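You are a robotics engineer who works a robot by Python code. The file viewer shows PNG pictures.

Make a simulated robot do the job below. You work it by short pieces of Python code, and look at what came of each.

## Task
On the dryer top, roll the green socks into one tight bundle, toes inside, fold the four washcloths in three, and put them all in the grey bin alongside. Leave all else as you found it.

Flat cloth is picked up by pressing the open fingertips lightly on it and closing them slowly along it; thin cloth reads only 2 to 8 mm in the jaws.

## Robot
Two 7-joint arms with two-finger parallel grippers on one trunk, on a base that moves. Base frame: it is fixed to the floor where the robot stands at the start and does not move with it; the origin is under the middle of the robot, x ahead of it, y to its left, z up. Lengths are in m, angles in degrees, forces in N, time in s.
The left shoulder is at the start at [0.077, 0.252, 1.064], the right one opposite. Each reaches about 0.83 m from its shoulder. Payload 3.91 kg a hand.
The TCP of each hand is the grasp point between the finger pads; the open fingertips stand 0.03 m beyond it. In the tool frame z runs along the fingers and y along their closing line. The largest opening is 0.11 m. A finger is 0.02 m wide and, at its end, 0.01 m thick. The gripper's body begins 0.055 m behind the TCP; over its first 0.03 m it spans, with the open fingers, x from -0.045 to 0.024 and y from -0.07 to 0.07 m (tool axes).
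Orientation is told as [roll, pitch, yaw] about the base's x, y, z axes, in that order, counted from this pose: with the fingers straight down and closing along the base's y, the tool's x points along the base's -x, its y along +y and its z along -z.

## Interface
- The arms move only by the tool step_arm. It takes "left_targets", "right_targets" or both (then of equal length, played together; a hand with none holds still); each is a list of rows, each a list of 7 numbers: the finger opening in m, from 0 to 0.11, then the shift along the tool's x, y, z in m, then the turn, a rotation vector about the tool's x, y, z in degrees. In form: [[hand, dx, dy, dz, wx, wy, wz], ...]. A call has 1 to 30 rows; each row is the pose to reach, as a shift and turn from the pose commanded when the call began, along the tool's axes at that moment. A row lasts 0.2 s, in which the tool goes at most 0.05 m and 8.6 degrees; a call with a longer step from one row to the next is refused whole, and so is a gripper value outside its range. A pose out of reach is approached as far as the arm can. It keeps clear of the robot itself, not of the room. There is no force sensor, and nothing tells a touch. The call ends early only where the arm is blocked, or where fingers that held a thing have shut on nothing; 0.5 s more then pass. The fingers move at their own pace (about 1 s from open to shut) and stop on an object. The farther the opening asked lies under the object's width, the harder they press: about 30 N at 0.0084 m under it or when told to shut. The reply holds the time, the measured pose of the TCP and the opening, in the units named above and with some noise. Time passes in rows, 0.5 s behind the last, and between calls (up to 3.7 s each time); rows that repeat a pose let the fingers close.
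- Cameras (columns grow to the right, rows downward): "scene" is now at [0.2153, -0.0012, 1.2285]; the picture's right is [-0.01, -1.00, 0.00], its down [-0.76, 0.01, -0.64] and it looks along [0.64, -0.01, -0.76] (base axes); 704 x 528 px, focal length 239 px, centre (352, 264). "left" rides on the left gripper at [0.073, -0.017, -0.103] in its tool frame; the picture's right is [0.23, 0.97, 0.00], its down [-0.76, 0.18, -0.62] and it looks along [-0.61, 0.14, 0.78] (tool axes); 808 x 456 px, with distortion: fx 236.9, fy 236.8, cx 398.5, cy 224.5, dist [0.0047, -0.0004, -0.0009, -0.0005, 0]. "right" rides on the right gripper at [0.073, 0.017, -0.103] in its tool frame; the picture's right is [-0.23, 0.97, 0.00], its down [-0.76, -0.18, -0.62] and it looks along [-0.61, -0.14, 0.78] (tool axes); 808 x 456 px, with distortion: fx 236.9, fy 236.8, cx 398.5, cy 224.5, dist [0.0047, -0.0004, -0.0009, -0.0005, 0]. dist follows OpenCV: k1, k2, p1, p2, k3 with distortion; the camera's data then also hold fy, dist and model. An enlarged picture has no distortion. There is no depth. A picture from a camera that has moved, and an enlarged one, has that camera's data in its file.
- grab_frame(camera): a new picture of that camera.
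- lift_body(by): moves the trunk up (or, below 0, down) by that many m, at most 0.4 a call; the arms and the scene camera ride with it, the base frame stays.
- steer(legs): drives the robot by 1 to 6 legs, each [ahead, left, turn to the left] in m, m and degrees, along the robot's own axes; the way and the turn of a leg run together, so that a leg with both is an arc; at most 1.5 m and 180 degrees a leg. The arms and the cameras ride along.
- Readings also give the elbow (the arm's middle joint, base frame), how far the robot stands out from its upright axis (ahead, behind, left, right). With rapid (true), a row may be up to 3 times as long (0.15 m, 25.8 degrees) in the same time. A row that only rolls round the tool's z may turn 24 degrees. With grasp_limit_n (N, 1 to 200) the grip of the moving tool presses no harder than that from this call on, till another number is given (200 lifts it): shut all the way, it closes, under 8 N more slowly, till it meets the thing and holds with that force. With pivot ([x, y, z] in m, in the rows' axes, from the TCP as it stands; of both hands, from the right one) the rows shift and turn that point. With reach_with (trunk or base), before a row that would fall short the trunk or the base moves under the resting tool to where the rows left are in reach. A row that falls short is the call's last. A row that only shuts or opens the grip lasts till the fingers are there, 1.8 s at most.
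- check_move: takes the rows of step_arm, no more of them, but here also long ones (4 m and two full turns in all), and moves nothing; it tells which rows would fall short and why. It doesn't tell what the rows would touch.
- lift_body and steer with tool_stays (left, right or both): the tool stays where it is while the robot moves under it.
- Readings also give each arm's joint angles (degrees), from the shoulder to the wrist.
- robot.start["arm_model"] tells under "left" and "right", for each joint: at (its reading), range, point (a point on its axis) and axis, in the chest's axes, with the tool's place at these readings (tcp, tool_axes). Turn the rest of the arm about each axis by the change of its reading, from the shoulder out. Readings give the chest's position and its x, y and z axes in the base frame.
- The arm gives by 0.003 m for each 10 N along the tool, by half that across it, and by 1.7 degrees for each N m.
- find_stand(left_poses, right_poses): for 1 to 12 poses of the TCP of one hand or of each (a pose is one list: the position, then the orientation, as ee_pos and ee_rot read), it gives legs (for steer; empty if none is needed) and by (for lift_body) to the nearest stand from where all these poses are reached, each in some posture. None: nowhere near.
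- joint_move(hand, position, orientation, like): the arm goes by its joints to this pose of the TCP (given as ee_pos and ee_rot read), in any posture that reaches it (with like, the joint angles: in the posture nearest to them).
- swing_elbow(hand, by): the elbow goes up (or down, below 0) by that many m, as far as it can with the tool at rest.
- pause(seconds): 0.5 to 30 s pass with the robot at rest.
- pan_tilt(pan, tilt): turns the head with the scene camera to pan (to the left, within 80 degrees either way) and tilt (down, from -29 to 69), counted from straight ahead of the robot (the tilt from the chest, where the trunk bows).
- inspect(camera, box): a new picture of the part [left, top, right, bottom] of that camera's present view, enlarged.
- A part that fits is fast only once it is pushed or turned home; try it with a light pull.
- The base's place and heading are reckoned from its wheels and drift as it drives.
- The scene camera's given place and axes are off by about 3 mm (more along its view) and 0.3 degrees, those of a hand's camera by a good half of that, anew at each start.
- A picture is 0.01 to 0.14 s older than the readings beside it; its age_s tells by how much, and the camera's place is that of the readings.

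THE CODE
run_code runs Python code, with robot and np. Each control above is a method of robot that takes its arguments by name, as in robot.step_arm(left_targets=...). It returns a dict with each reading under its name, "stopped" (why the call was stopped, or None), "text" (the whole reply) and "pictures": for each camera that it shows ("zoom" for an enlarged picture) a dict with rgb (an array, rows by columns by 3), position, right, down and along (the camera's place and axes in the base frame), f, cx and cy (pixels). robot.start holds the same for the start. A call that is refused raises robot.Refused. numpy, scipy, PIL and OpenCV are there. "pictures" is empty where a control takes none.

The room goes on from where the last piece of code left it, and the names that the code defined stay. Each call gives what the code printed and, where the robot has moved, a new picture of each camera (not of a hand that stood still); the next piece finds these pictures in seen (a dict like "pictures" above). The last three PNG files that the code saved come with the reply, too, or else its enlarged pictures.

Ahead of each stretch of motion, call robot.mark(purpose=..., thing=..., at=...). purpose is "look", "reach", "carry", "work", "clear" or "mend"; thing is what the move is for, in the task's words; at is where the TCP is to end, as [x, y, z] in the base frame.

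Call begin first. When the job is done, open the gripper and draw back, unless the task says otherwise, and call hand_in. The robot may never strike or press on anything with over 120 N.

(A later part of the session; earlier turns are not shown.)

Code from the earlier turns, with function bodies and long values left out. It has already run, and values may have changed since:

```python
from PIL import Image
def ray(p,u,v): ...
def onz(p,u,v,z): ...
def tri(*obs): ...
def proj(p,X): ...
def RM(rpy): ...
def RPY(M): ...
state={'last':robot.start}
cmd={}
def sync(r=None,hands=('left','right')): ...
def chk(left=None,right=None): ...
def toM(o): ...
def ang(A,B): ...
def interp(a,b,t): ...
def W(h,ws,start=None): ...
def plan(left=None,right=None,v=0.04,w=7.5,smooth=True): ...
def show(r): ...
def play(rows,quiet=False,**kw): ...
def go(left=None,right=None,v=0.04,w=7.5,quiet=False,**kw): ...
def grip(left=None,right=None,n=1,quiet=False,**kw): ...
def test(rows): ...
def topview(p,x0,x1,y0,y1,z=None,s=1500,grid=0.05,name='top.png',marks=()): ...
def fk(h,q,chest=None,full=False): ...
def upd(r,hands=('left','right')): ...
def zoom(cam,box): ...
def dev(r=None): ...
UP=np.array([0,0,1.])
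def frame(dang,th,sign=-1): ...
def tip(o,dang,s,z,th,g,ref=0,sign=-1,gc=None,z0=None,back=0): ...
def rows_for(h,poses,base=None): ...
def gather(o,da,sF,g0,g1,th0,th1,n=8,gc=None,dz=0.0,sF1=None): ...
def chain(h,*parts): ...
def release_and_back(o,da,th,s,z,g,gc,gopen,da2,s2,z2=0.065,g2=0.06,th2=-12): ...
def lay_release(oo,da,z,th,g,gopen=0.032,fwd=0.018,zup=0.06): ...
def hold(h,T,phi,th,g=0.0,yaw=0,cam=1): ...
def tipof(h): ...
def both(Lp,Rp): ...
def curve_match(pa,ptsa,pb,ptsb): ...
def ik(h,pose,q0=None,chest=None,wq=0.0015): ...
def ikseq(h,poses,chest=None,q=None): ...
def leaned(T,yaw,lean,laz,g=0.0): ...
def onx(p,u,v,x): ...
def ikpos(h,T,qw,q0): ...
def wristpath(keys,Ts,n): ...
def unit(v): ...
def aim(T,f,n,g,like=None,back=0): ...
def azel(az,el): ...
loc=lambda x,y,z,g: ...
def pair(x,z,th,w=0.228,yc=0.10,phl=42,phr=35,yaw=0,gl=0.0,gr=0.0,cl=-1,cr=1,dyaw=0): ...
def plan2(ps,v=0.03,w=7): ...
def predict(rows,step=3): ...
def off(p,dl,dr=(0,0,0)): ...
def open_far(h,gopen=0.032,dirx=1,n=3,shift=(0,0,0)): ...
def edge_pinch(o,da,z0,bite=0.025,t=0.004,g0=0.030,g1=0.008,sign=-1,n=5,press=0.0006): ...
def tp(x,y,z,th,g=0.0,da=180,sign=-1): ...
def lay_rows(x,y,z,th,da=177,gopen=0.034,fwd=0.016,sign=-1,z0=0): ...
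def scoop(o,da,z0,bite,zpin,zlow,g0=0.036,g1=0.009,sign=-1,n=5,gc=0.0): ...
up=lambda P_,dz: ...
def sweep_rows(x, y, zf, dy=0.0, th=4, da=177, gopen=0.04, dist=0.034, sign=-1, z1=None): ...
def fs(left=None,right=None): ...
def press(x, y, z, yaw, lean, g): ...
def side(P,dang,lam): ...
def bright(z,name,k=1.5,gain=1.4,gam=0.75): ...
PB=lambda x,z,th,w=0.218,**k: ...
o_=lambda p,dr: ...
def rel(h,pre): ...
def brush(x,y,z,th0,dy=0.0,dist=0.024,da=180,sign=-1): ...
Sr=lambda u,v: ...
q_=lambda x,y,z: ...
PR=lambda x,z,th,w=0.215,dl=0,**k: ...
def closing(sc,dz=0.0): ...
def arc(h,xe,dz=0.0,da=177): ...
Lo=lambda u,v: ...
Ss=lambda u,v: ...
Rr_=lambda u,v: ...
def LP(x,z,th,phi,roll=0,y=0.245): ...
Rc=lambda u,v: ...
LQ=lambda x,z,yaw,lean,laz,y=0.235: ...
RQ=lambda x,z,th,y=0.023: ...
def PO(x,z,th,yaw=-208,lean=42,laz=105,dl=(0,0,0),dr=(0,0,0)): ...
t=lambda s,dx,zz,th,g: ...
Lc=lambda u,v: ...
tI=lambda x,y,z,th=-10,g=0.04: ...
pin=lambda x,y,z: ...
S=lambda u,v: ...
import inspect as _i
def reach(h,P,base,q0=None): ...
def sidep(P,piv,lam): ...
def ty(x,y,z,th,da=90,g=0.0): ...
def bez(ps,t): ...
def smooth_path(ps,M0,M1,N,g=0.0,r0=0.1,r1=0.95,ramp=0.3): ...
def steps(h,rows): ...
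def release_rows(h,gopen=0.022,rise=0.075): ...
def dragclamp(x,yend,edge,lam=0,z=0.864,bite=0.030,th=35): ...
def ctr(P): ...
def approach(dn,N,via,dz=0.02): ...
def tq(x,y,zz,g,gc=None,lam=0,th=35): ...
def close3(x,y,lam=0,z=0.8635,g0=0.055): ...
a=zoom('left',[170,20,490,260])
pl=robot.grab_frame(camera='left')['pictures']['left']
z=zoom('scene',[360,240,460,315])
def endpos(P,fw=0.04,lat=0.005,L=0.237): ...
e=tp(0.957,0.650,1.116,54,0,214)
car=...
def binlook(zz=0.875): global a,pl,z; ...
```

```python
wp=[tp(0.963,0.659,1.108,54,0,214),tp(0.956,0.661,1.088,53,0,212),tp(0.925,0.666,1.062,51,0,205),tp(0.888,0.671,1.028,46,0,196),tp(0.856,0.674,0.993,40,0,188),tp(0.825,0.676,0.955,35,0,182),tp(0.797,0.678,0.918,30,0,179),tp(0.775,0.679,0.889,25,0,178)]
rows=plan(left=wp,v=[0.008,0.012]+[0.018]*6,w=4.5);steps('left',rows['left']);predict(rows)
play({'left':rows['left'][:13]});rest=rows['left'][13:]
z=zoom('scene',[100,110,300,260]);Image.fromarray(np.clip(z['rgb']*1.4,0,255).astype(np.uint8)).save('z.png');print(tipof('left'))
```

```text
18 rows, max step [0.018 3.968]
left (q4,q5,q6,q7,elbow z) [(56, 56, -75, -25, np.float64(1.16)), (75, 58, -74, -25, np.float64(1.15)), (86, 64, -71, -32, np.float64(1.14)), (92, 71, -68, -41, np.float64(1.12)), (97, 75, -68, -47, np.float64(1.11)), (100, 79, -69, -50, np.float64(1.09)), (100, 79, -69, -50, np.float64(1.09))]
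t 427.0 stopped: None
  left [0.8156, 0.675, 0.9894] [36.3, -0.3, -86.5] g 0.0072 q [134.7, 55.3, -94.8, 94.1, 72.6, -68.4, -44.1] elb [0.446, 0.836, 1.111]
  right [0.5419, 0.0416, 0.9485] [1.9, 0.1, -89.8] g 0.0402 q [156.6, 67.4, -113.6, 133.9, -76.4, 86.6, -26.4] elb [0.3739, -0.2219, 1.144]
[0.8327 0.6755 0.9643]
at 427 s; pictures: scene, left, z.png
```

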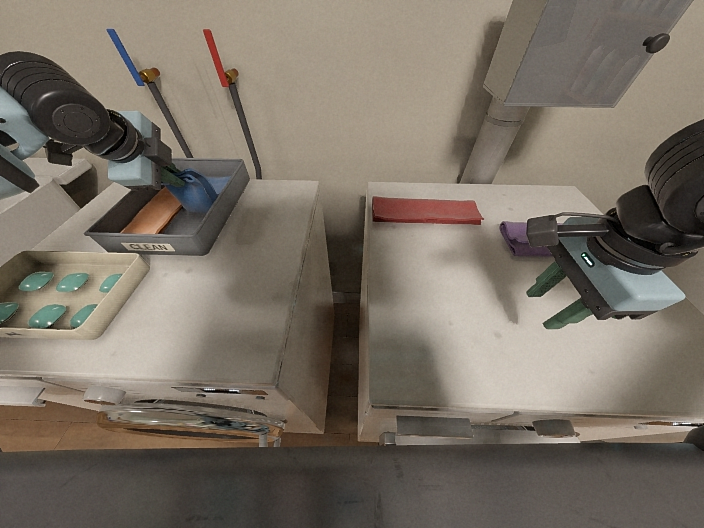

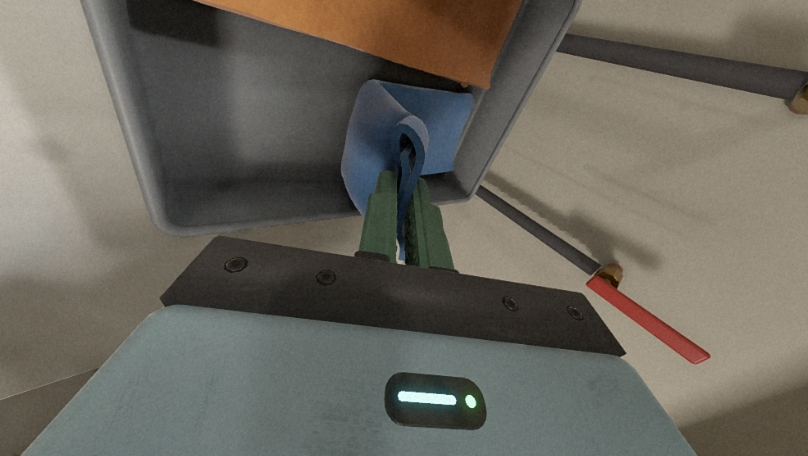

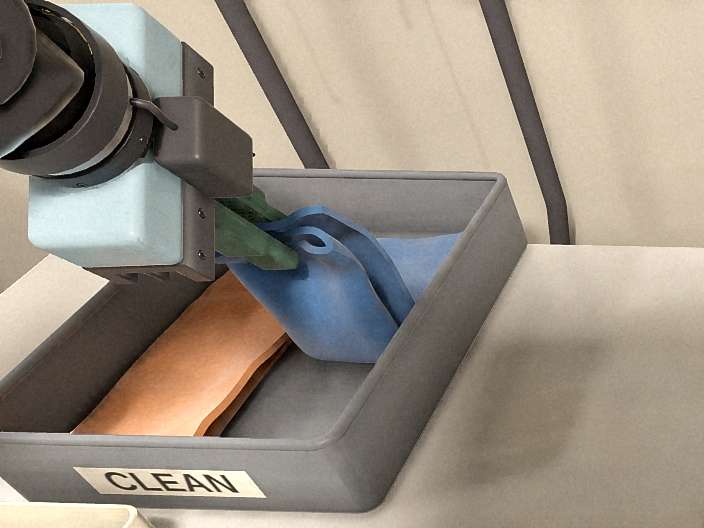

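```python
s=seen['left'];print([onz(s,*uv,0.872).round(3) for uv in [(473,95),(455,172),(378,80)]])
play({'left':rest});print(dev())
a=zoom('left',[230,20,550,280]);Image.fromarray(np.clip(a['rgb']*1.3,0,255).astype(np.uint8)).save('a.png')
z=zoom('scene',[90,135,270,270]);Image.fromarray(np.clip(z['rgb']*1.4,0,255).astype(np.uint8)).save('z.png')
```

```text
[array([0.995, 0.725, 0.872]), array([1.028, 0.626, 0.872]), array([0.865, 0.718, 0.872])]
t 428.7 stopped: None
  left [0.7627, 0.6796, 0.9161] [25.1, 0.1, -91.9] g 0.0072 q [130.8, 60.3, -98.1, 100.2, 78.1, -69.2, -49.4] elb [0.4261, 0.8529, 1.0919]
  right [0.5418, 0.0416, 0.9485] [1.9, 0.1, -89.7] g 0.0402 q [156.5, 67.4, -113.6, 134.0, -76.5, 86.5, -26.4] elb [0.3739, -0.2219, 1.144]
{'left': [0.0004, 0.0002, -0.0001], 'right': [0.0001, 0.0007, 0.0003]}
at 429 s; pictures: scene, left, a.png, z.png
```

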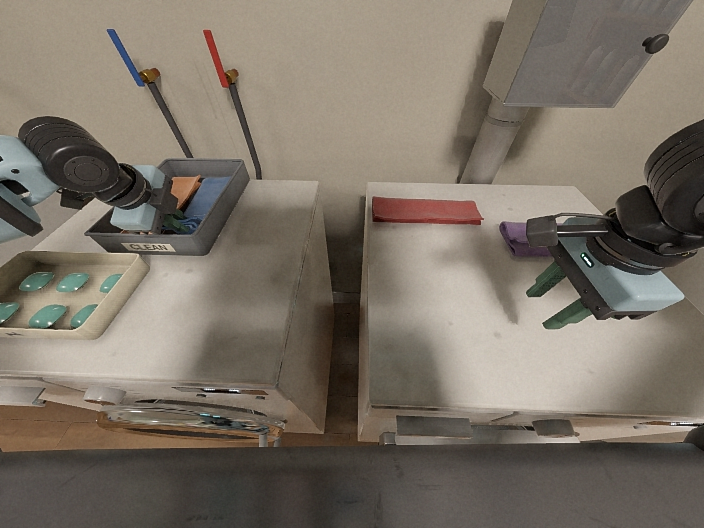

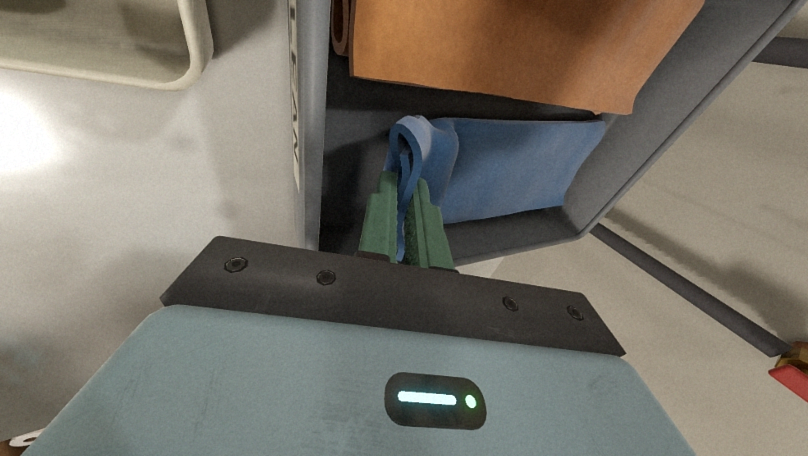

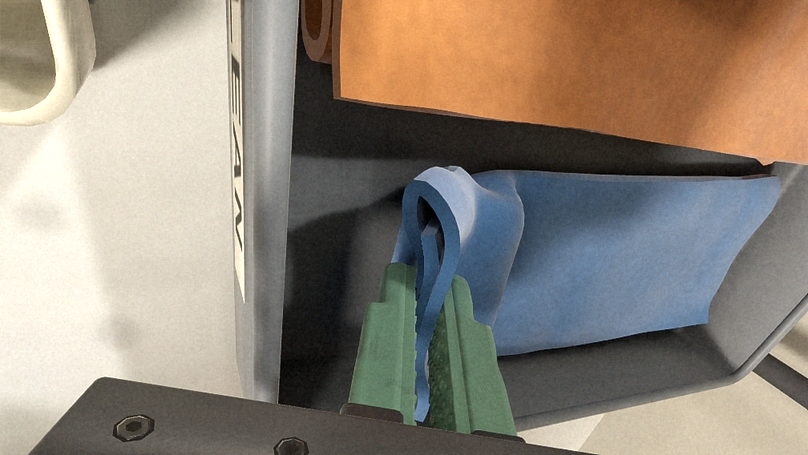

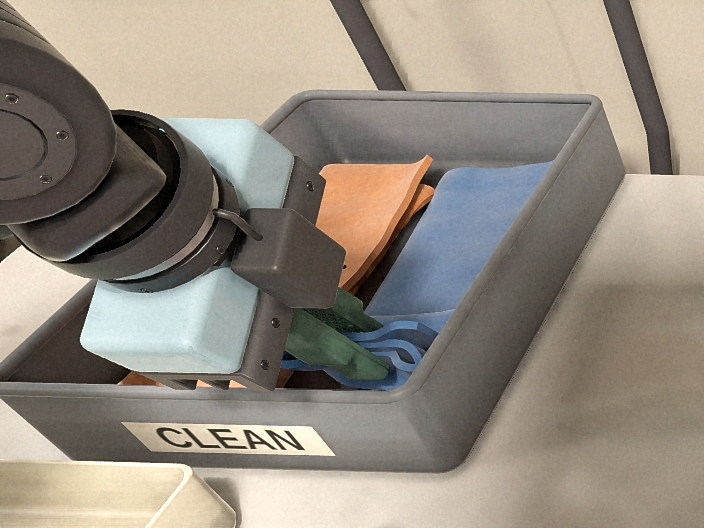

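```python
p1=tp(0.767,0.679,0.888,26,0,178)
keep=cmd['left'];cmd['left']=p1;rr=[p1]+release_rows('left',0.024);cmd['left']=keep
robot.mark(purpose='clear',thing='folded blue washcloth',at=rr[-1][0].round(3).tolist())
play({'left':rr});print(dev())
z=zoom('scene',[90,135,270,270]);Image.fromarray(np.clip(z['rgb']*1.4,0,255).astype(np.uint8)).save('z.png')
pl=robot.grab_frame(camera='left')['pictures']['left']
_=topview(pl,0.68,1.06,0.58,0.88,z=0.874,s=2200,name='t.png')
```

```text
t 431.0 stopped: None
  left [0.7242, 0.6804, 0.9864] [26.1, 0.2, -91.9] g 0.0238 q [138.5, 65.0, -95.1, 107.8, 82.4, -77.7, -48.2] elb [0.3981, 0.868, 1.1131]
  right [0.5419, 0.0415, 0.9484] [1.9, 0.1, -89.7] g 0.0402 q [156.4, 67.4, -113.7, 134.0, -76.6, 86.4, -26.4] elb [0.3739, -0.2219, 1.1451]
{'left': [0.0001, 0.0001, 0.0001], 'right': [0.0002, 0.0006, 0.0002]}
at 431 s; pictures: scene, left, z.png, t.png
```

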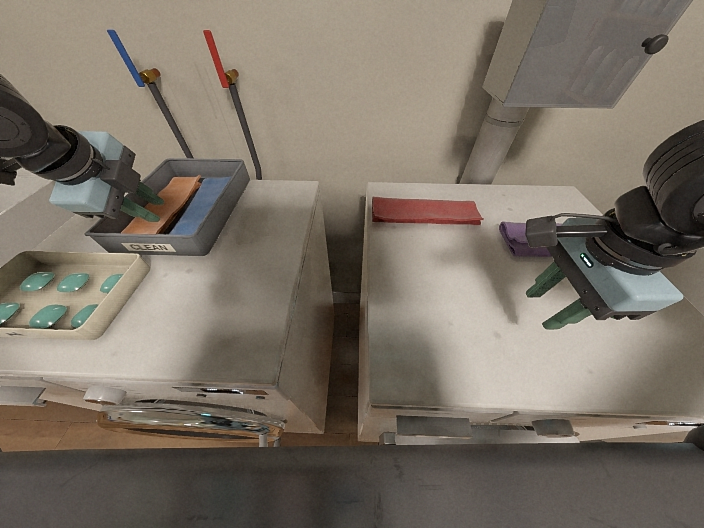

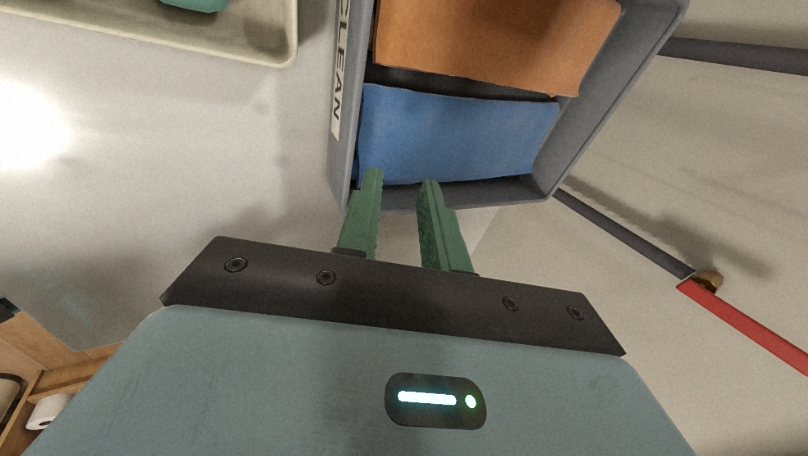

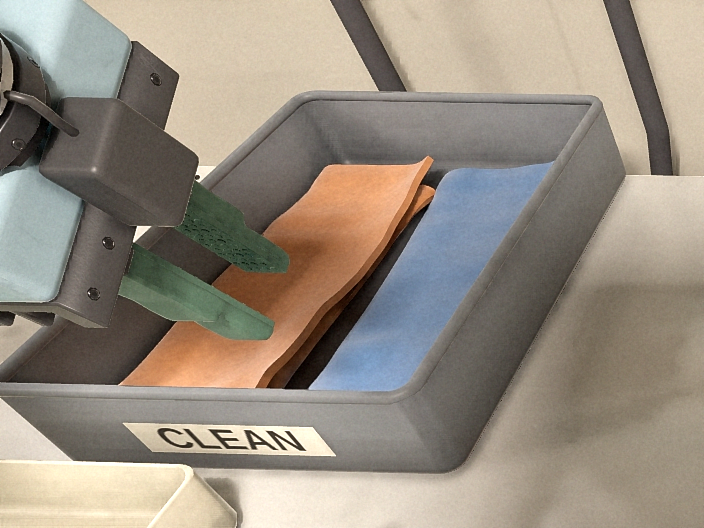

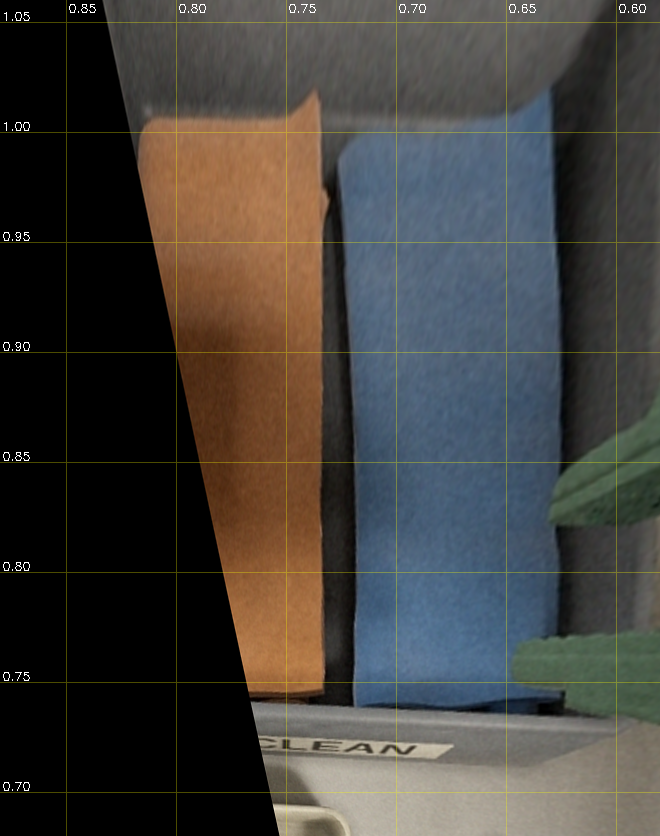

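```python
pr=robot.grab_frame(camera='right')['pictures']['right']
_=topview(pr,0.52,0.86,-0.32,0.03,z=0.866,s=2200,name='t.png')
b=zoom('right',[540,130,740,290]);Image.fromarray(np.clip(b['rgb']*1.6,0,255).astype(np.uint8)).save('b.png')
z=zoom('scene',[480,200,570,268]);Image.fromarray(np.clip(z['rgb']*1.4,0,255).astype(np.uint8)).save('z.png')
```

```text
at 431 s; pictures: t.png, b.png, z.png
```

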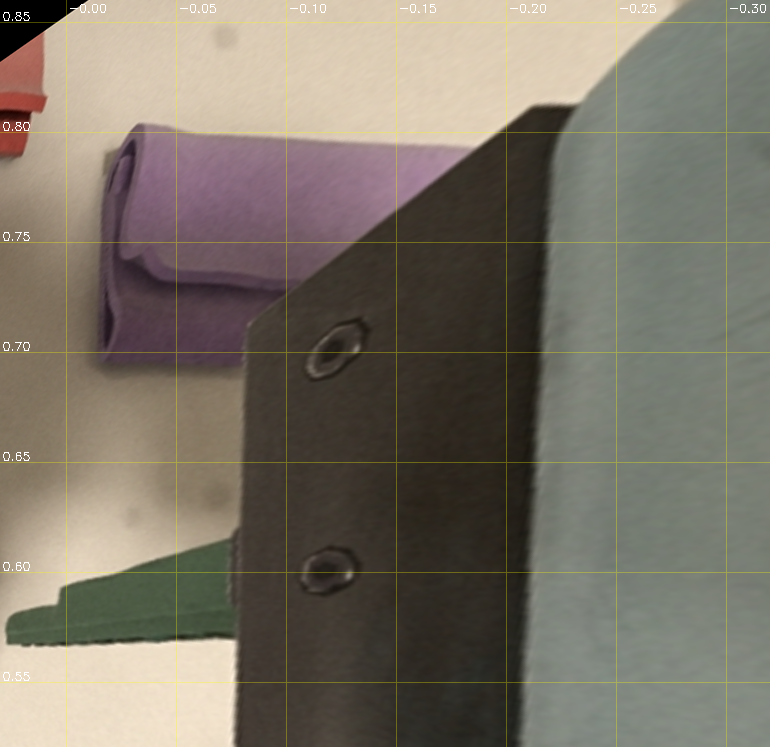

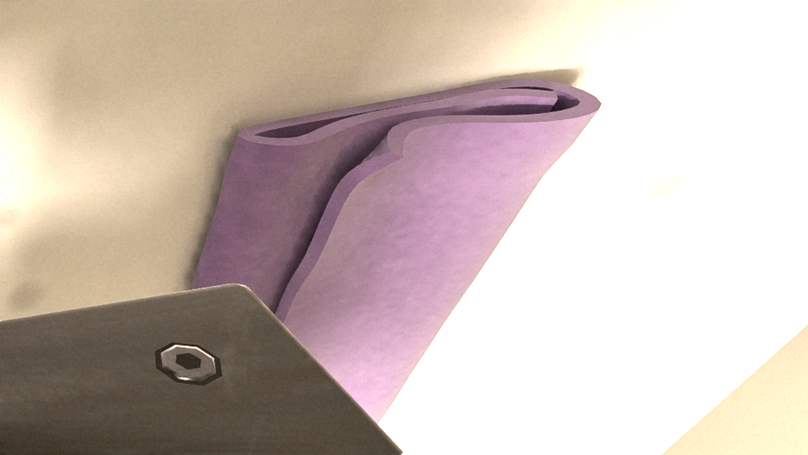

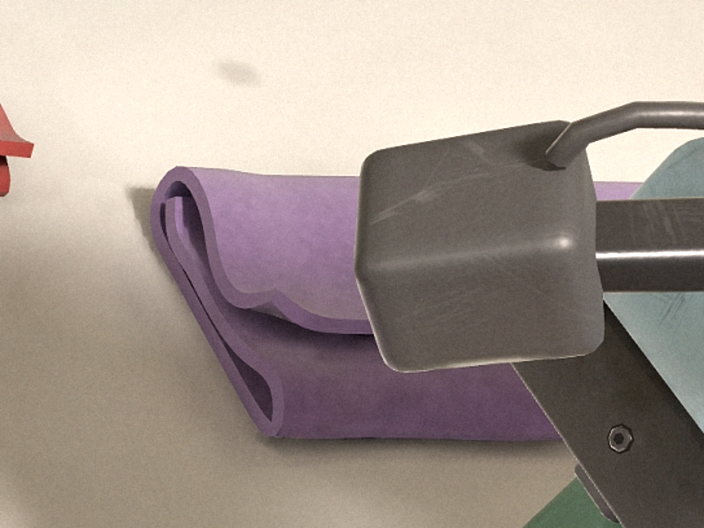

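```python
for nm,us,ub in [('near fold',(272,436),(238,131)),('far fold',(178,167),(598,100)),('inner edge',(172,198),(555,97)),('flap corner',(272,305),(402,158)),('flap corner2',(277,290),(387,140))]:
    print(nm,tri((z,*us),(b,*ub)))
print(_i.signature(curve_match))
s0=seen['scene']
for zz in (0.866,0.872,0.878): print(zz,onz(z,340,333,zz).round(3),onz(b,318,228,zz).round(3),onz(b,276,312,zz).round(3))
```

```text
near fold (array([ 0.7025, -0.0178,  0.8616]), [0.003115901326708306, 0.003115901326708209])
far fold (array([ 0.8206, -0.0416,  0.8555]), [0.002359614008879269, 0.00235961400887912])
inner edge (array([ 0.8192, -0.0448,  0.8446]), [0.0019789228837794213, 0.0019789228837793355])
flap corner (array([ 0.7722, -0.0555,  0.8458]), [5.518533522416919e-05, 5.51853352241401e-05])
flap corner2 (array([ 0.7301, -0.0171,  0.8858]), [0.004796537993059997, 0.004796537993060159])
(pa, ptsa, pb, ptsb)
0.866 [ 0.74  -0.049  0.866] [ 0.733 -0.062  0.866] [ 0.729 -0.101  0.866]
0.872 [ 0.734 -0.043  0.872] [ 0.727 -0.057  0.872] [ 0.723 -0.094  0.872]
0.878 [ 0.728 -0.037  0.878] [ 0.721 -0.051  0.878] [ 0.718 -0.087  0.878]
at 431 s; pictures: none, as the robot has not moved
```

```python
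Pp=tp(0.755,-0.085,0.8635,0,0.016,180)
rr=smooth_path([tipof('right'),(0.66,-0.04,0.93),(0.755,-0.085,0.93),ctr(up(Pp,0.03))],cmd['right'][1],Pp[1],9,ramp=0.35)
rr=[(p,M,0.04+(0.016-0.04)*min(1,(k+1)/6)) for k,(p,M,_) in enumerate(rr)]
steps('right',rr);predict({'right':rr})
robot.mark(purpose='reach',thing='folded purple washcloth',at=Pp[0].round(3).tolist())
play({'right':rr});print(dev())
b=zoom('right',[260,20,560,240]);Image.fromarray(np.clip(b['rgb']*1.5,0,255).astype(np.uint8)).save('b.png')
pr=robot.grab_frame(camera='right')['pictures']['right']
_=topview(pr,0.66,0.84,-0.16,0.03,z=0.868,s=4000,name='t.png',grid=0.02)
```

```text
9 rows, max step [0.042 0.449]
right (q4,q5,q6,q7,elbow z) [(121, -77, 88, -38, np.float64(1.14)), (91, -76, 88, -59, np.float64(1.15)), (76, -76, 85, -69, np.float64(1.13)), (76, -76, 85, -69, np.float64(1.13))]
t 433.0 stopped: None
  left [0.7244, 0.6803, 0.9864] [26.1, 0.3, -91.9] g 0.0238 q [138.6, 64.9, -95.0, 107.8, 82.5, -77.9, -48.3] elb [0.3981, 0.8681, 1.112]
  right [0.7552, -0.0846, 0.924] [0.1, 0.2, -89.7] g 0.0162 q [138.9, 52.4, -109.0, 75.9, -78.6, 87.1, -68.7] elb [0.4591, -0.171, 1.1231]
{'left': [0.0003, -0.0, 0.0001], 'right': [0.0002, 0.0004, 0.0005]}
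at 433 s; pictures: scene, right, b.png, t.png
```

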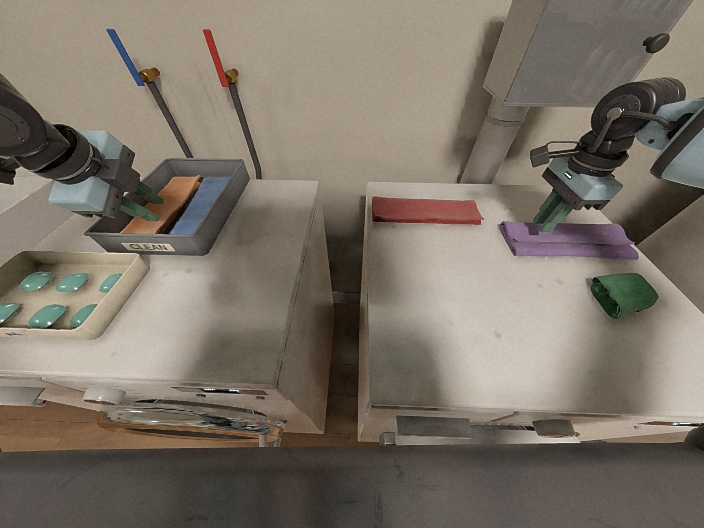

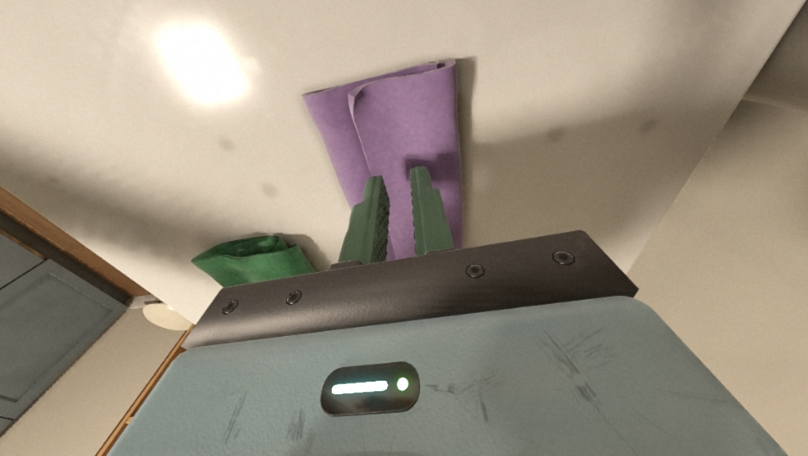

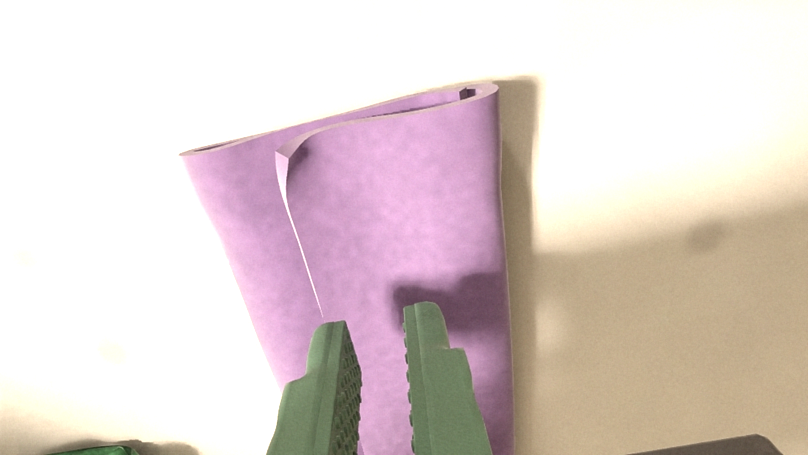

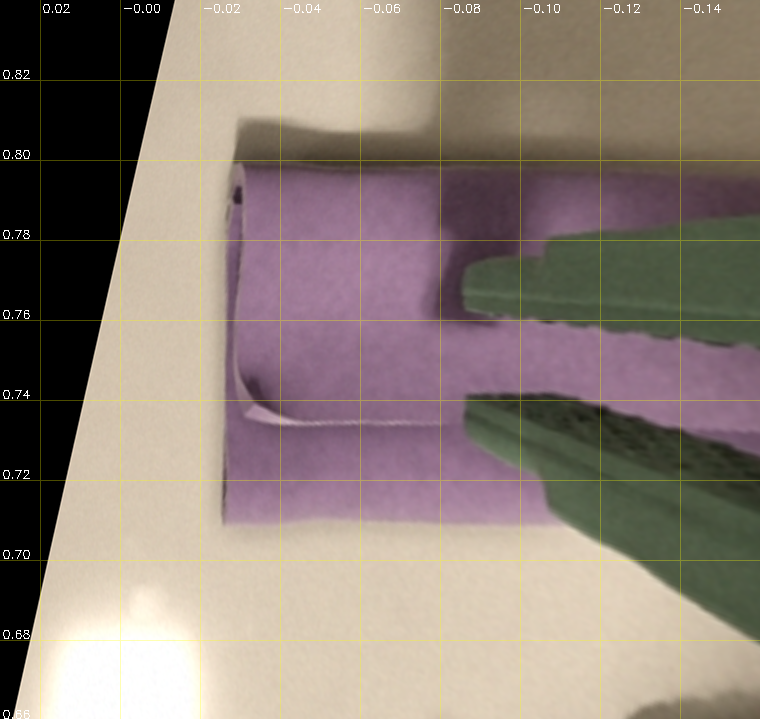

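```python
Pp=tp(0.758,-0.085,0.8630,0,0.016,180)
play({'right':[up(Pp,0.014),up(Pp,0.004),Pp]},quiet=True);print(dev())
Pe=tp(0.742,0.236,0.8632,0,0.016,180)
rr=smooth_path([ctr(Pp),(0.742,-0.02,0.863),(0.742,0.1,0.863),ctr(Pe)],Pp[1],Pe[1],17,g=0.016,ramp=0.2)
steps('right',rr);predict({'right':rr},4)
robot.mark(purpose='carry',thing='folded purple washcloth (slide to the edge)',at=Pe[0].round(3).tolist())
play({'right':rr});print(dev())
b=zoom('right',[260,0,560,220]);Image.fromarray(np.clip(b['rgb']*1.3,0,255).astype(np.uint8)).save('b.png')
pr=robot.grab_frame(camera='right')['pictures']['right']
_=topview(pr,0.66,0.84,0.16,0.35,z=0.856,s=4000,name='t.png',grid=0.02)
z=zoom('scene',[340,190,540,290]);Image.fromarray(np.clip(z['rgb']*1.3,0,255).astype(np.uint8)).save('z.png')
```

```text
{'left': [0.0002, 0.0002, 0.0001], 'right': [0.0001, 0.0005, 0.0016]}
17 rows, max step [0.023 0.   ]
right (q4,q5,q6,q7,elbow z) [(83, -80, 83, -59, np.float64(1.11)), (87, -79, 82, -47, np.float64(1.12)), (86, -78, 81, -37, np.float64(1.13)), (81, -77, 81, -32, np.float64(1.13)), (80, -77, 81, -32, np.float64(1.13))]
t 437.8 stopped: None
  left [0.7243, 0.6803, 0.9865] [26.1, 0.3, -91.9] g 0.0238 q [138.7, 64.9, -94.9, 107.7, 82.5, -78.0, -48.3] elb [0.3981, 0.8681, 1.112]
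  right [0.7417, 0.2366, 0.8943] [0.2, -0.2, -89.8] g 0.0162 q [134.8, 19.2, -106.5, 80.3, -76.1, 80.3, -31.7] elb [0.5569, -0.0069, 1.1291]
{'left': [0.0002, -0.0, 0.0002], 'right': [-0.0003, 0.0006, 0.0011]}
at 438 s; pictures: scene, right, b.png, t.png, z.png
```

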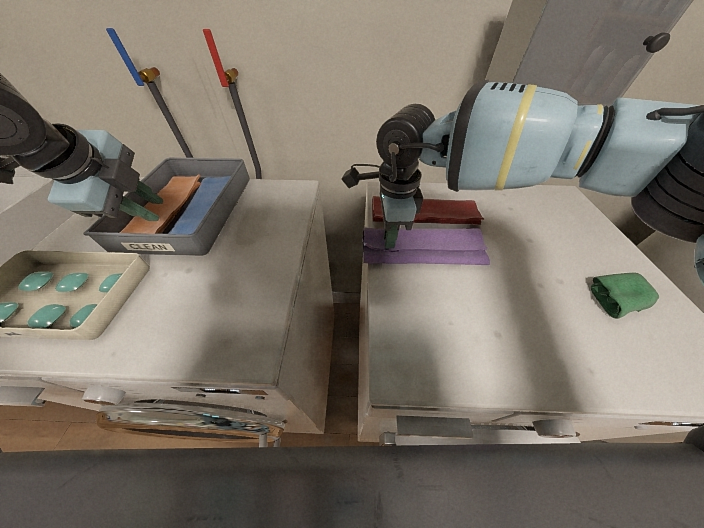

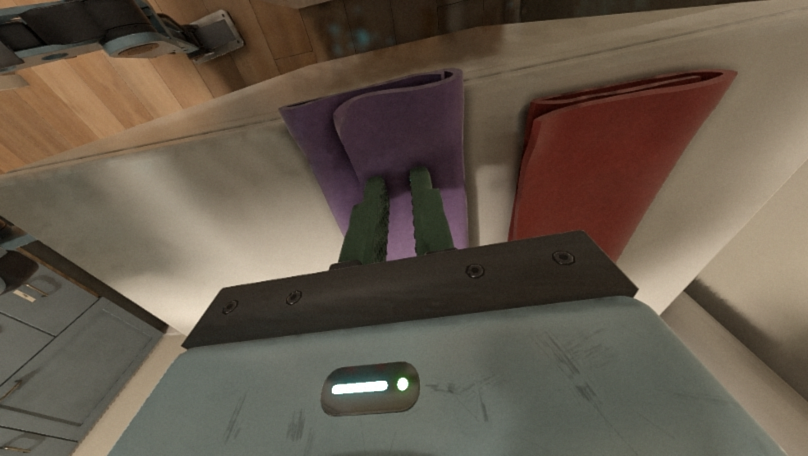

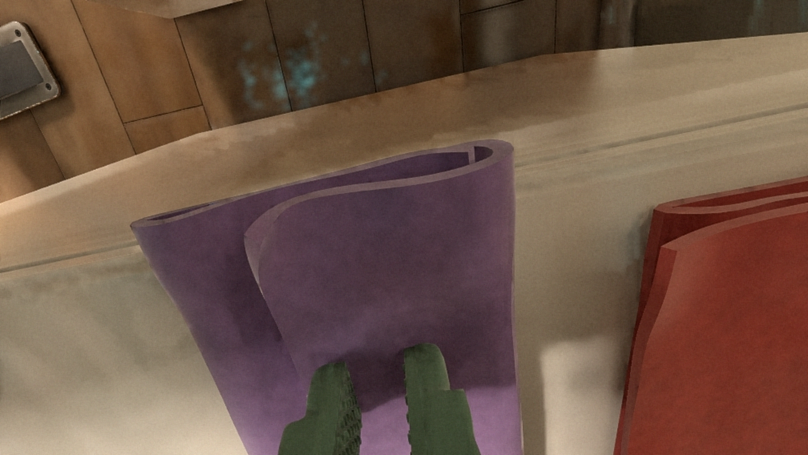

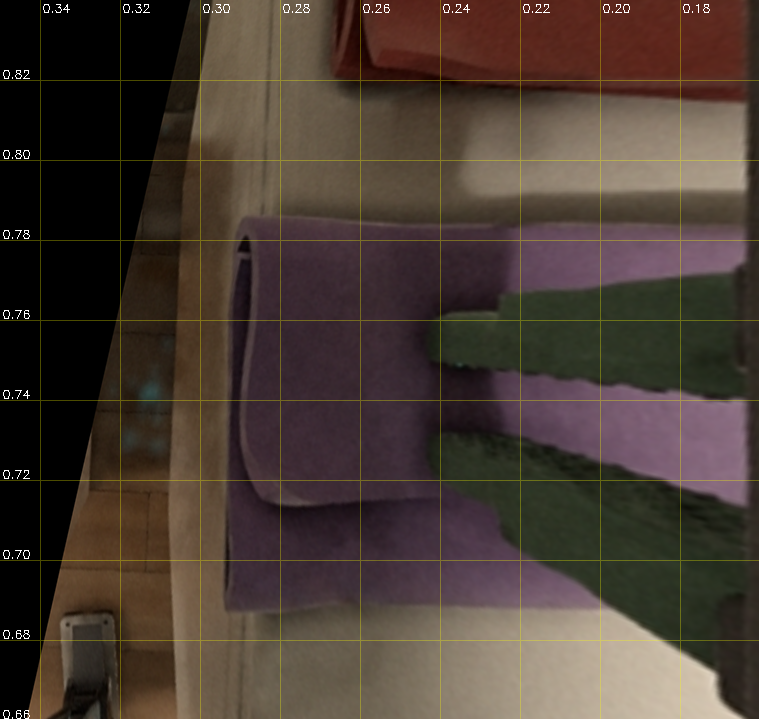

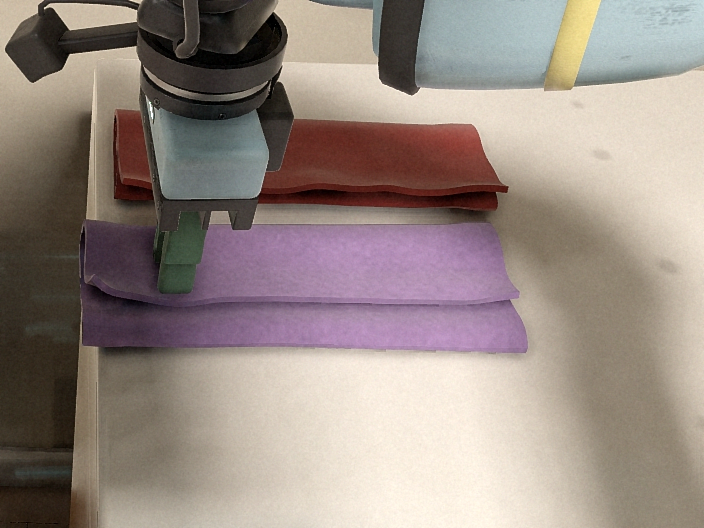

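```python
Pe2=tp(0.742,0.241,0.8632,0,0.016,180)
play({'right':[Pe2]},quiet=True)
Ps=tp(0.597,-0.165,0.945,0,0.10,180)
rr=smooth_path([ctr(Pe2),ctr(Pe2)+UP*0.09,(0.63,-0.05,0.96),ctr(Ps)],Pe2[1],Ps[1],16,ramp=0.25)
rr=[(p,M,0.016+(0.10-0.016)*np.clip((k-2)/12,0,1)) for k,(p,M,_) in enumerate(rr)]
dn=tq(0.745,0.271,0.8635,0.055)
ap=approach(dn,17,[(0.74,0.58,1.0),(0.745,0.30,0.99)],dz=0.015)
steps('right',rr);steps('left',ap);predict({'right':rr,'left':ap},4)
robot.mark(purpose='reach',thing='folded purple washcloth (left hand); green socks (right hand)',at=dn[0].round(3).tolist())
play(both(ap,rr));print(dev())
a=zoom('left',[280,90,540,250]);Image.fromarray(np.clip(a['rgb']*1.5,0,255).astype(np.uint8)).save('a.png')
z=zoom('scene',[320,200,420,275]);Image.fromarray(np.clip(z['rgb']*1.3,0,255).astype(np.uint8)).save('z.png')
b=zoom('right',[260,60,560,260]);Image.fromarray(np.clip(b['rgb']*1.5,0,255).astype(np.uint8)).save('b.png')
```

```text
16 rows, max step [0.037 0.   ]
17 rows, max step [0.032 8.938]
right (q4,q5,q6,q7,elbow z) [(88, -73, 85, -32, np.float64(1.16)), (103, -74, 91, -39, np.float64(1.16)), (107, -79, 99, -55, np.float64(1.12)), (104, -83, 102, -68, np.float64(1.1)), (104, -83, 102, -68, np.float64(1.1))]
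left (q4,q5,q6,q7,elbow z) [(109, 86, -76, -51, np.float64(1.12)), (103, 96, -69, -77, np.float64(1.12)), (87, 105, -68, -111, np.float64(1.09)), (79, 103, -63, -126, np.float64(1.03)), (79, 103, -63, -126, np.float64(1.03))]
Traceback (most recent call last):
  File "code250", line 10, in <module>
    play(both(ap,rr));print(dev())
    ~~~~^^^^^^^^^^^^^
  File "code4", line 43, in play
    r=robot.step_arm(**a,**kw);state['last']=dict(state['last'],**r)
Refused: row 7 steps farther than a row can; nothing moved
at 438 s; pictures: scene, right
```

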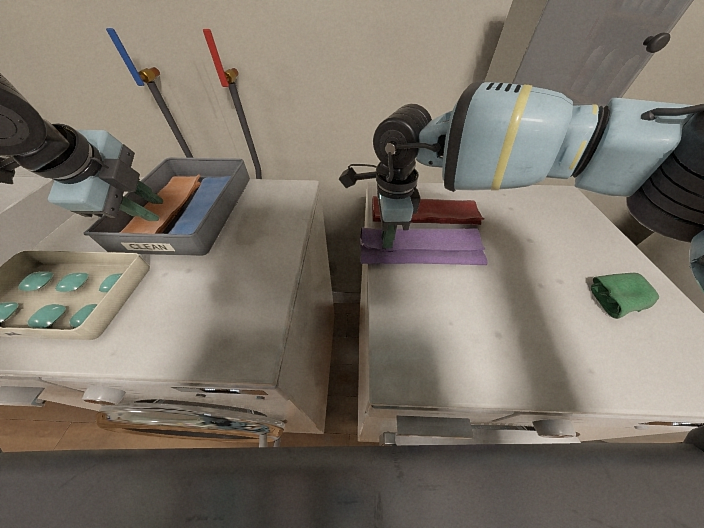

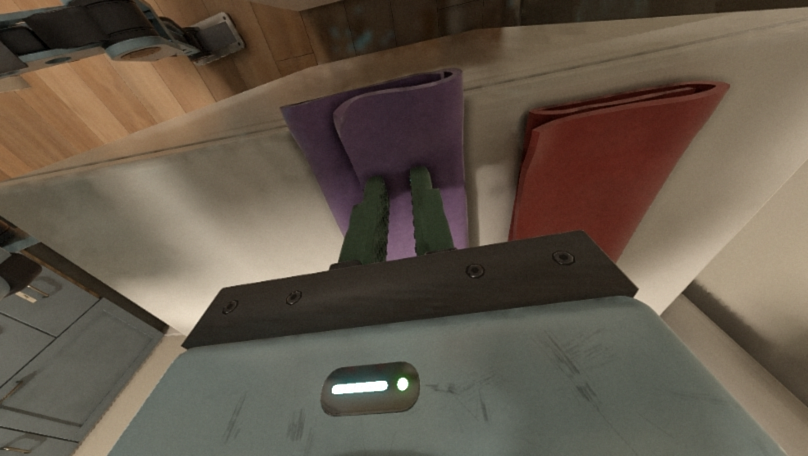

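```python
ap=approach(dn,19,[(0.74,0.58,1.0),(0.745,0.30,0.99)],dz=0.015)
steps('left',ap)
play(both(ap,rr));print(dev())
a=zoom('left',[280,90,540,250]);Image.fromarray(np.clip(a['rgb']*1.5,0,255).astype(np.uint8)).save('a.png')
z=zoom('scene',[320,200,420,275]);Image.fromarray(np.clip(z['rgb']*1.3,0,255).astype(np.uint8)).save('z.png')
b=zoom('right',[260,60,560,260]);Image.fromarray(np.clip(b['rgb']*1.5,0,255).astype(np.uint8)).save('b.png')
```

```text
19 rows, max step [0.029 8.009]
t 442.5 stopped: None
  left [0.7458, 0.311, 0.8876] [34.9, 0.1, -179.9] g 0.054 q [117.0, 20.1, -86.5, 78.9, 104.8, -61.6, -126.4] elb [0.5593, 0.6658, 1.0409]
  right [0.5967, -0.1646, 0.9755] [0.2, 0.1, -90.0] g 0.1002 q [152.9, 82.3, -107.1, 104.3, -82.7, 101.9, -67.7] elb [0.3079, -0.2511, 1.0968]
{'left': [0.0008, 0.0003, 0.0003], 'right': [-0.0003, 0.0004, 0.0005]}
at 443 s; pictures: scene, right, left, a.png, z.png, b.png
```

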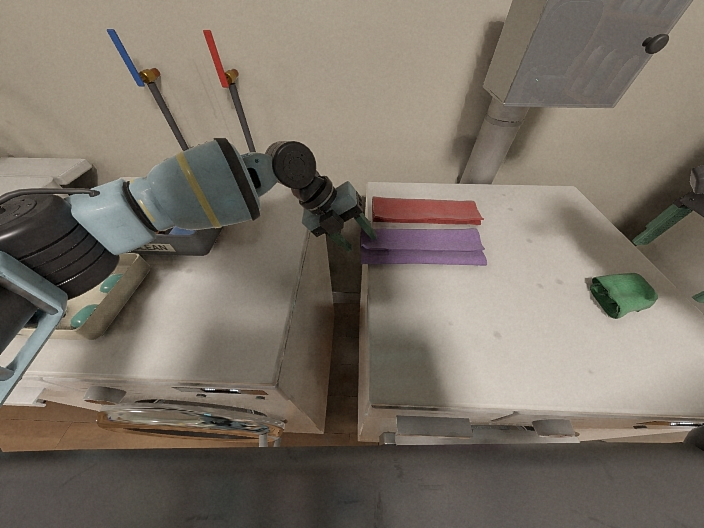

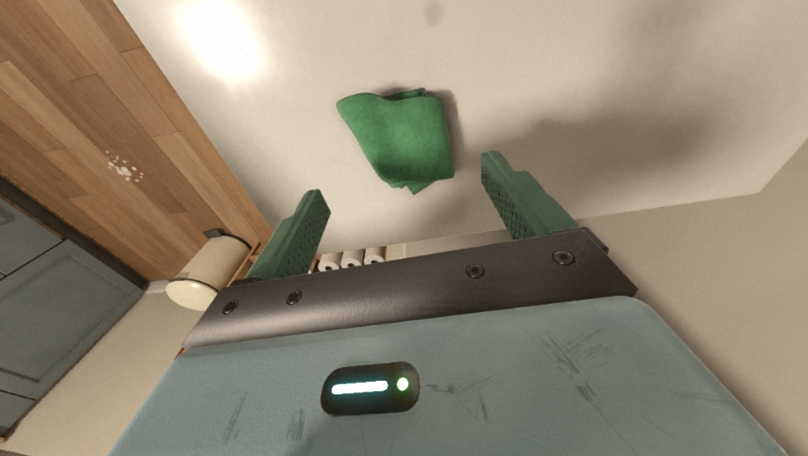

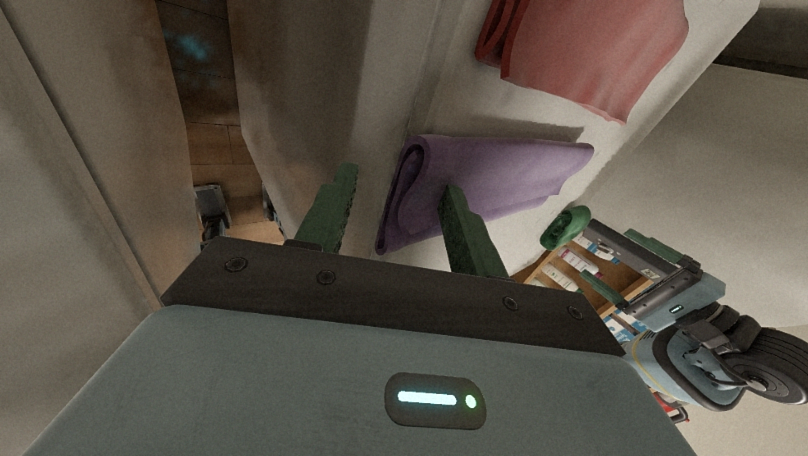

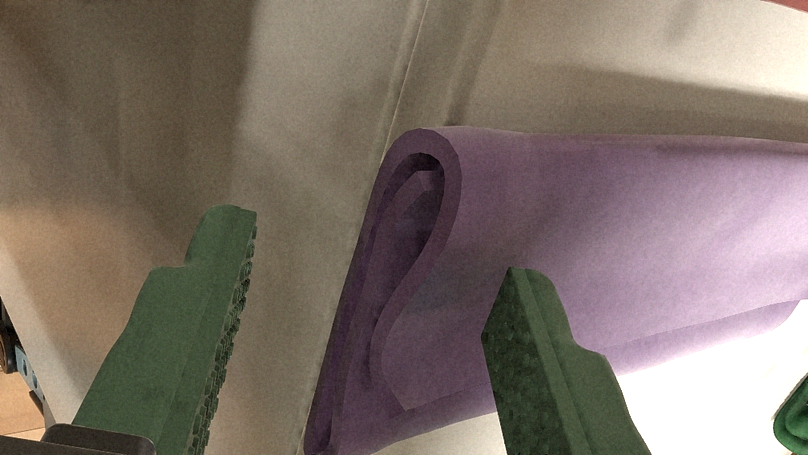

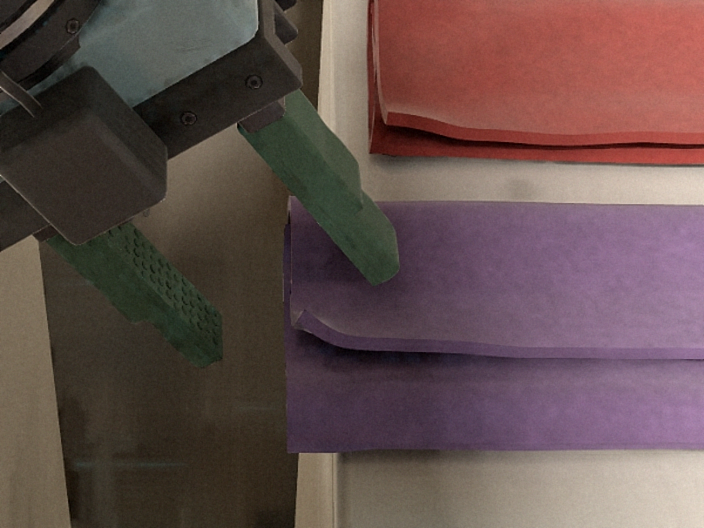

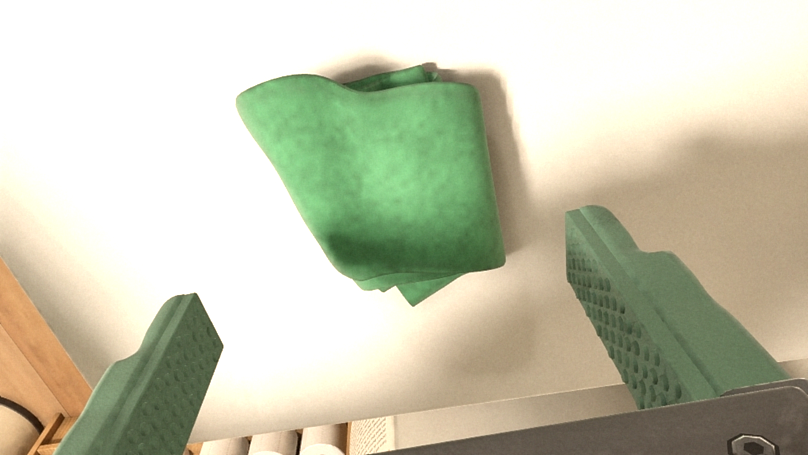

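```python
print('seam',[onz(a,*uv,0.843).round(3) for uv in [(425,10),(388,145)]])
print('scene end',onz(z,285,320,0.853).round(3),onz(z,292,270,0.87).round(3),'finger',onz(z,222,362,0.847).round(3),'told',(ctr(cmd['left'])-cmd['left'][1][:,1]*0.027).round(3))
for uv in [(362,222),(345,290),(320,380)]:
    o,d=ray(a,*uv);print([(o+d*(y-o[1])/d[1]).round(4) for y in (0.296,0.300)])
print('top flap',[onz(a,*uv,0.872).round(3) for uv in [(440,250),(395,320),(400,405)]], 'folds',onz(a,425,128,0.866).round(3),onz(a,310,455,0.858).round(3))
```

```text
seam [array([0.795, 0.281, 0.843]), array([0.767, 0.282, 0.843])]
scene end [0.749 0.303 0.853] [0.754 0.301 0.87 ] finger [0.737 0.323 0.847] told [0.745 0.316 0.847]
[array([0.7561, 0.296 , 0.8572]), array([0.7589, 0.3   , 0.862 ])]
[array([0.7386, 0.296 , 0.857 ]), array([0.7422, 0.3   , 0.8618])]
[array([0.7103, 0.296 , 0.8558]), array([0.7152, 0.3   , 0.8606])]
top flap [array([0.756, 0.286, 0.872]), array([0.74 , 0.293, 0.872]), array([0.711, 0.282, 0.872])] folds [0.78  0.294 0.866] [0.684 0.295 0.858]
at 443 s; pictures: none, as the robot has not moved
```

```python
x=0.744
play({'left':[tq(x,0.2695,0.869,0.055),tq(x,0.269,0.8635,0.055)]+close3(x,0.269)});print(dev())
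a=zoom('left',[280,90,540,250]);Image.fromarray(np.clip(a['rgb']*1.6,0,255).astype(np.uint8)).save('a.png')
z=zoom('scene',[320,200,420,275]);Image.fromarray(np.clip(z['rgb']*1.3,0,255).astype(np.uint8)).save('z.png')
```

```text
t 445.6 stopped: None
  left [0.7445, 0.2971, 0.8894] [36.0, 0.0, -179.8] g 0.008 q [116.2, 18.5, -85.3, 78.1, 104.1, -61.2, -125.6] elb [0.5609, 0.6569, 1.0369]
  right [0.5966, -0.1646, 0.9755] [0.2, 0.1, -90.0] g 0.1002 q [152.9, 82.3, -107.1, 104.3, -82.7, 101.9, -67.7] elb [0.3079, -0.2511, 1.0968]
{'left': [0.0005, 0.0002, 0.0025], 'right': [-0.0004, 0.0004, 0.0005]}
at 446 s; pictures: scene, left, a.png, z.png
```

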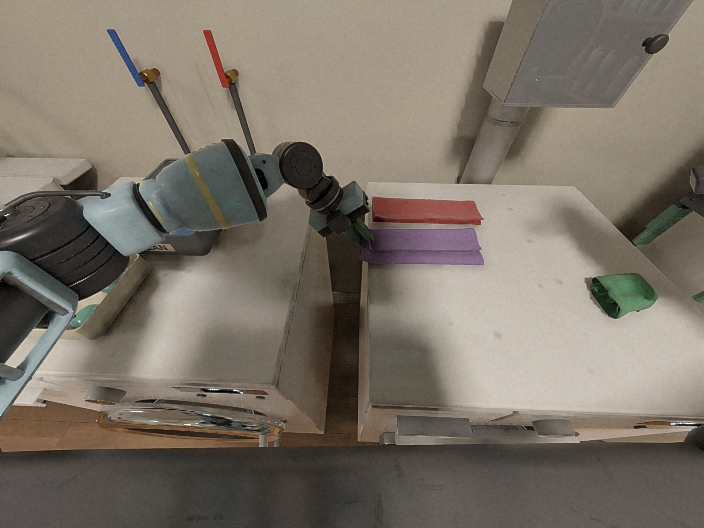

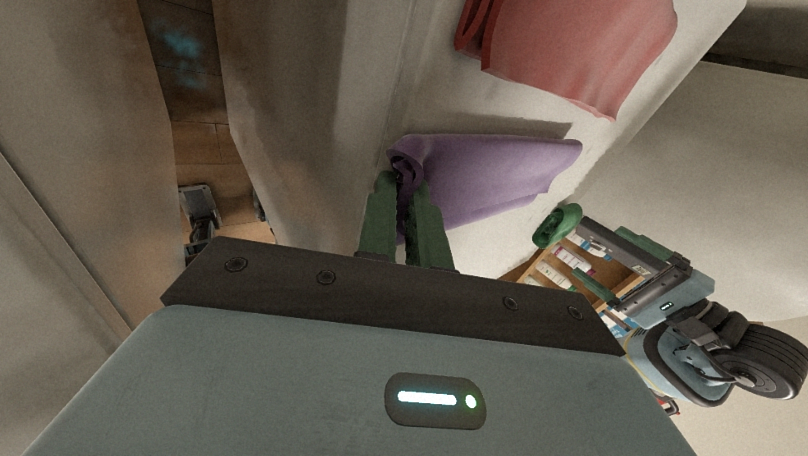

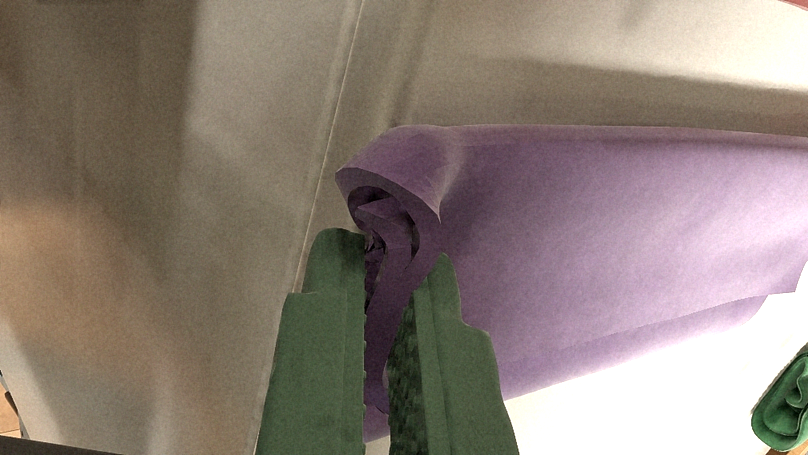

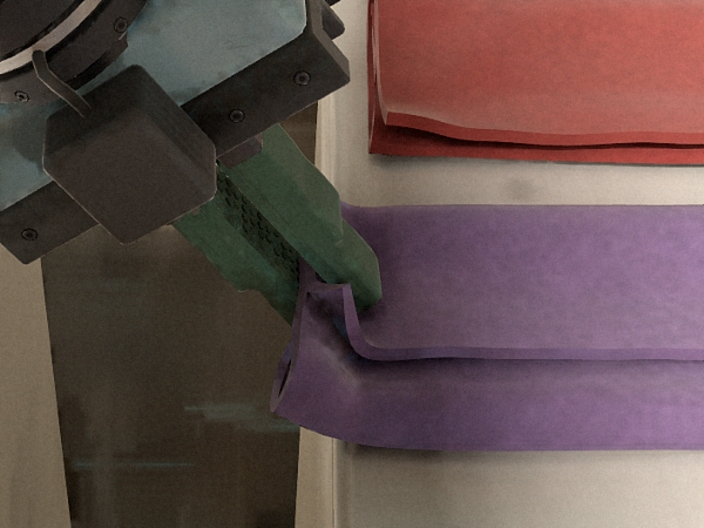

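```python
e=tp(0.725,0.25,1.13,50,0,95)
rr=smooth_path([tipof('left'),(0.742,0.272,0.97),(0.73,0.235,1.05),ctr(e)],cmd['left'][1],e[1],14,r0=0.05,r1=0.9,ramp=0.4)
steps('left',rr);predict({'left':rr})
robot.mark(purpose='carry',thing='folded purple washcloth',at=[0.757,0.778,0.925])
play({'left':rr});print(dev())
```

```text
14 rows, max step [0.029 2.405]
left (q4,q5,q6,q7,elbow z) [(78, 105, -63, -125, np.float64(1.05)), (80, 109, -64, -120, np.float64(1.08)), (80, 112, -63, -115, np.float64(1.11)), (77, 115, -66, -113, np.float64(1.14)), (77, 115, -67, -113, np.float64(1.14))]
t 448.8 stopped: None
  left [0.7233, 0.2732, 1.1499] [49.9, 0.2, -175.1] g 0.0078 q [133.9, 17.3, -71.6, 76.5, 115.3, -67.4, -112.6] elb [0.5537, 0.6511, 1.1453]
  right [0.5969, -0.1646, 0.9754] [0.2, 0.1, -90.0] g 0.1002 q [152.8, 82.3, -107.2, 104.3, -82.7, 101.8, -67.7] elb [0.3079, -0.2511, 1.0968]
{'left': [0.0003, 0.0003, 0.0006], 'right': [-0.0001, 0.0004, 0.0004]}
at 449 s; pictures: scene, left
```

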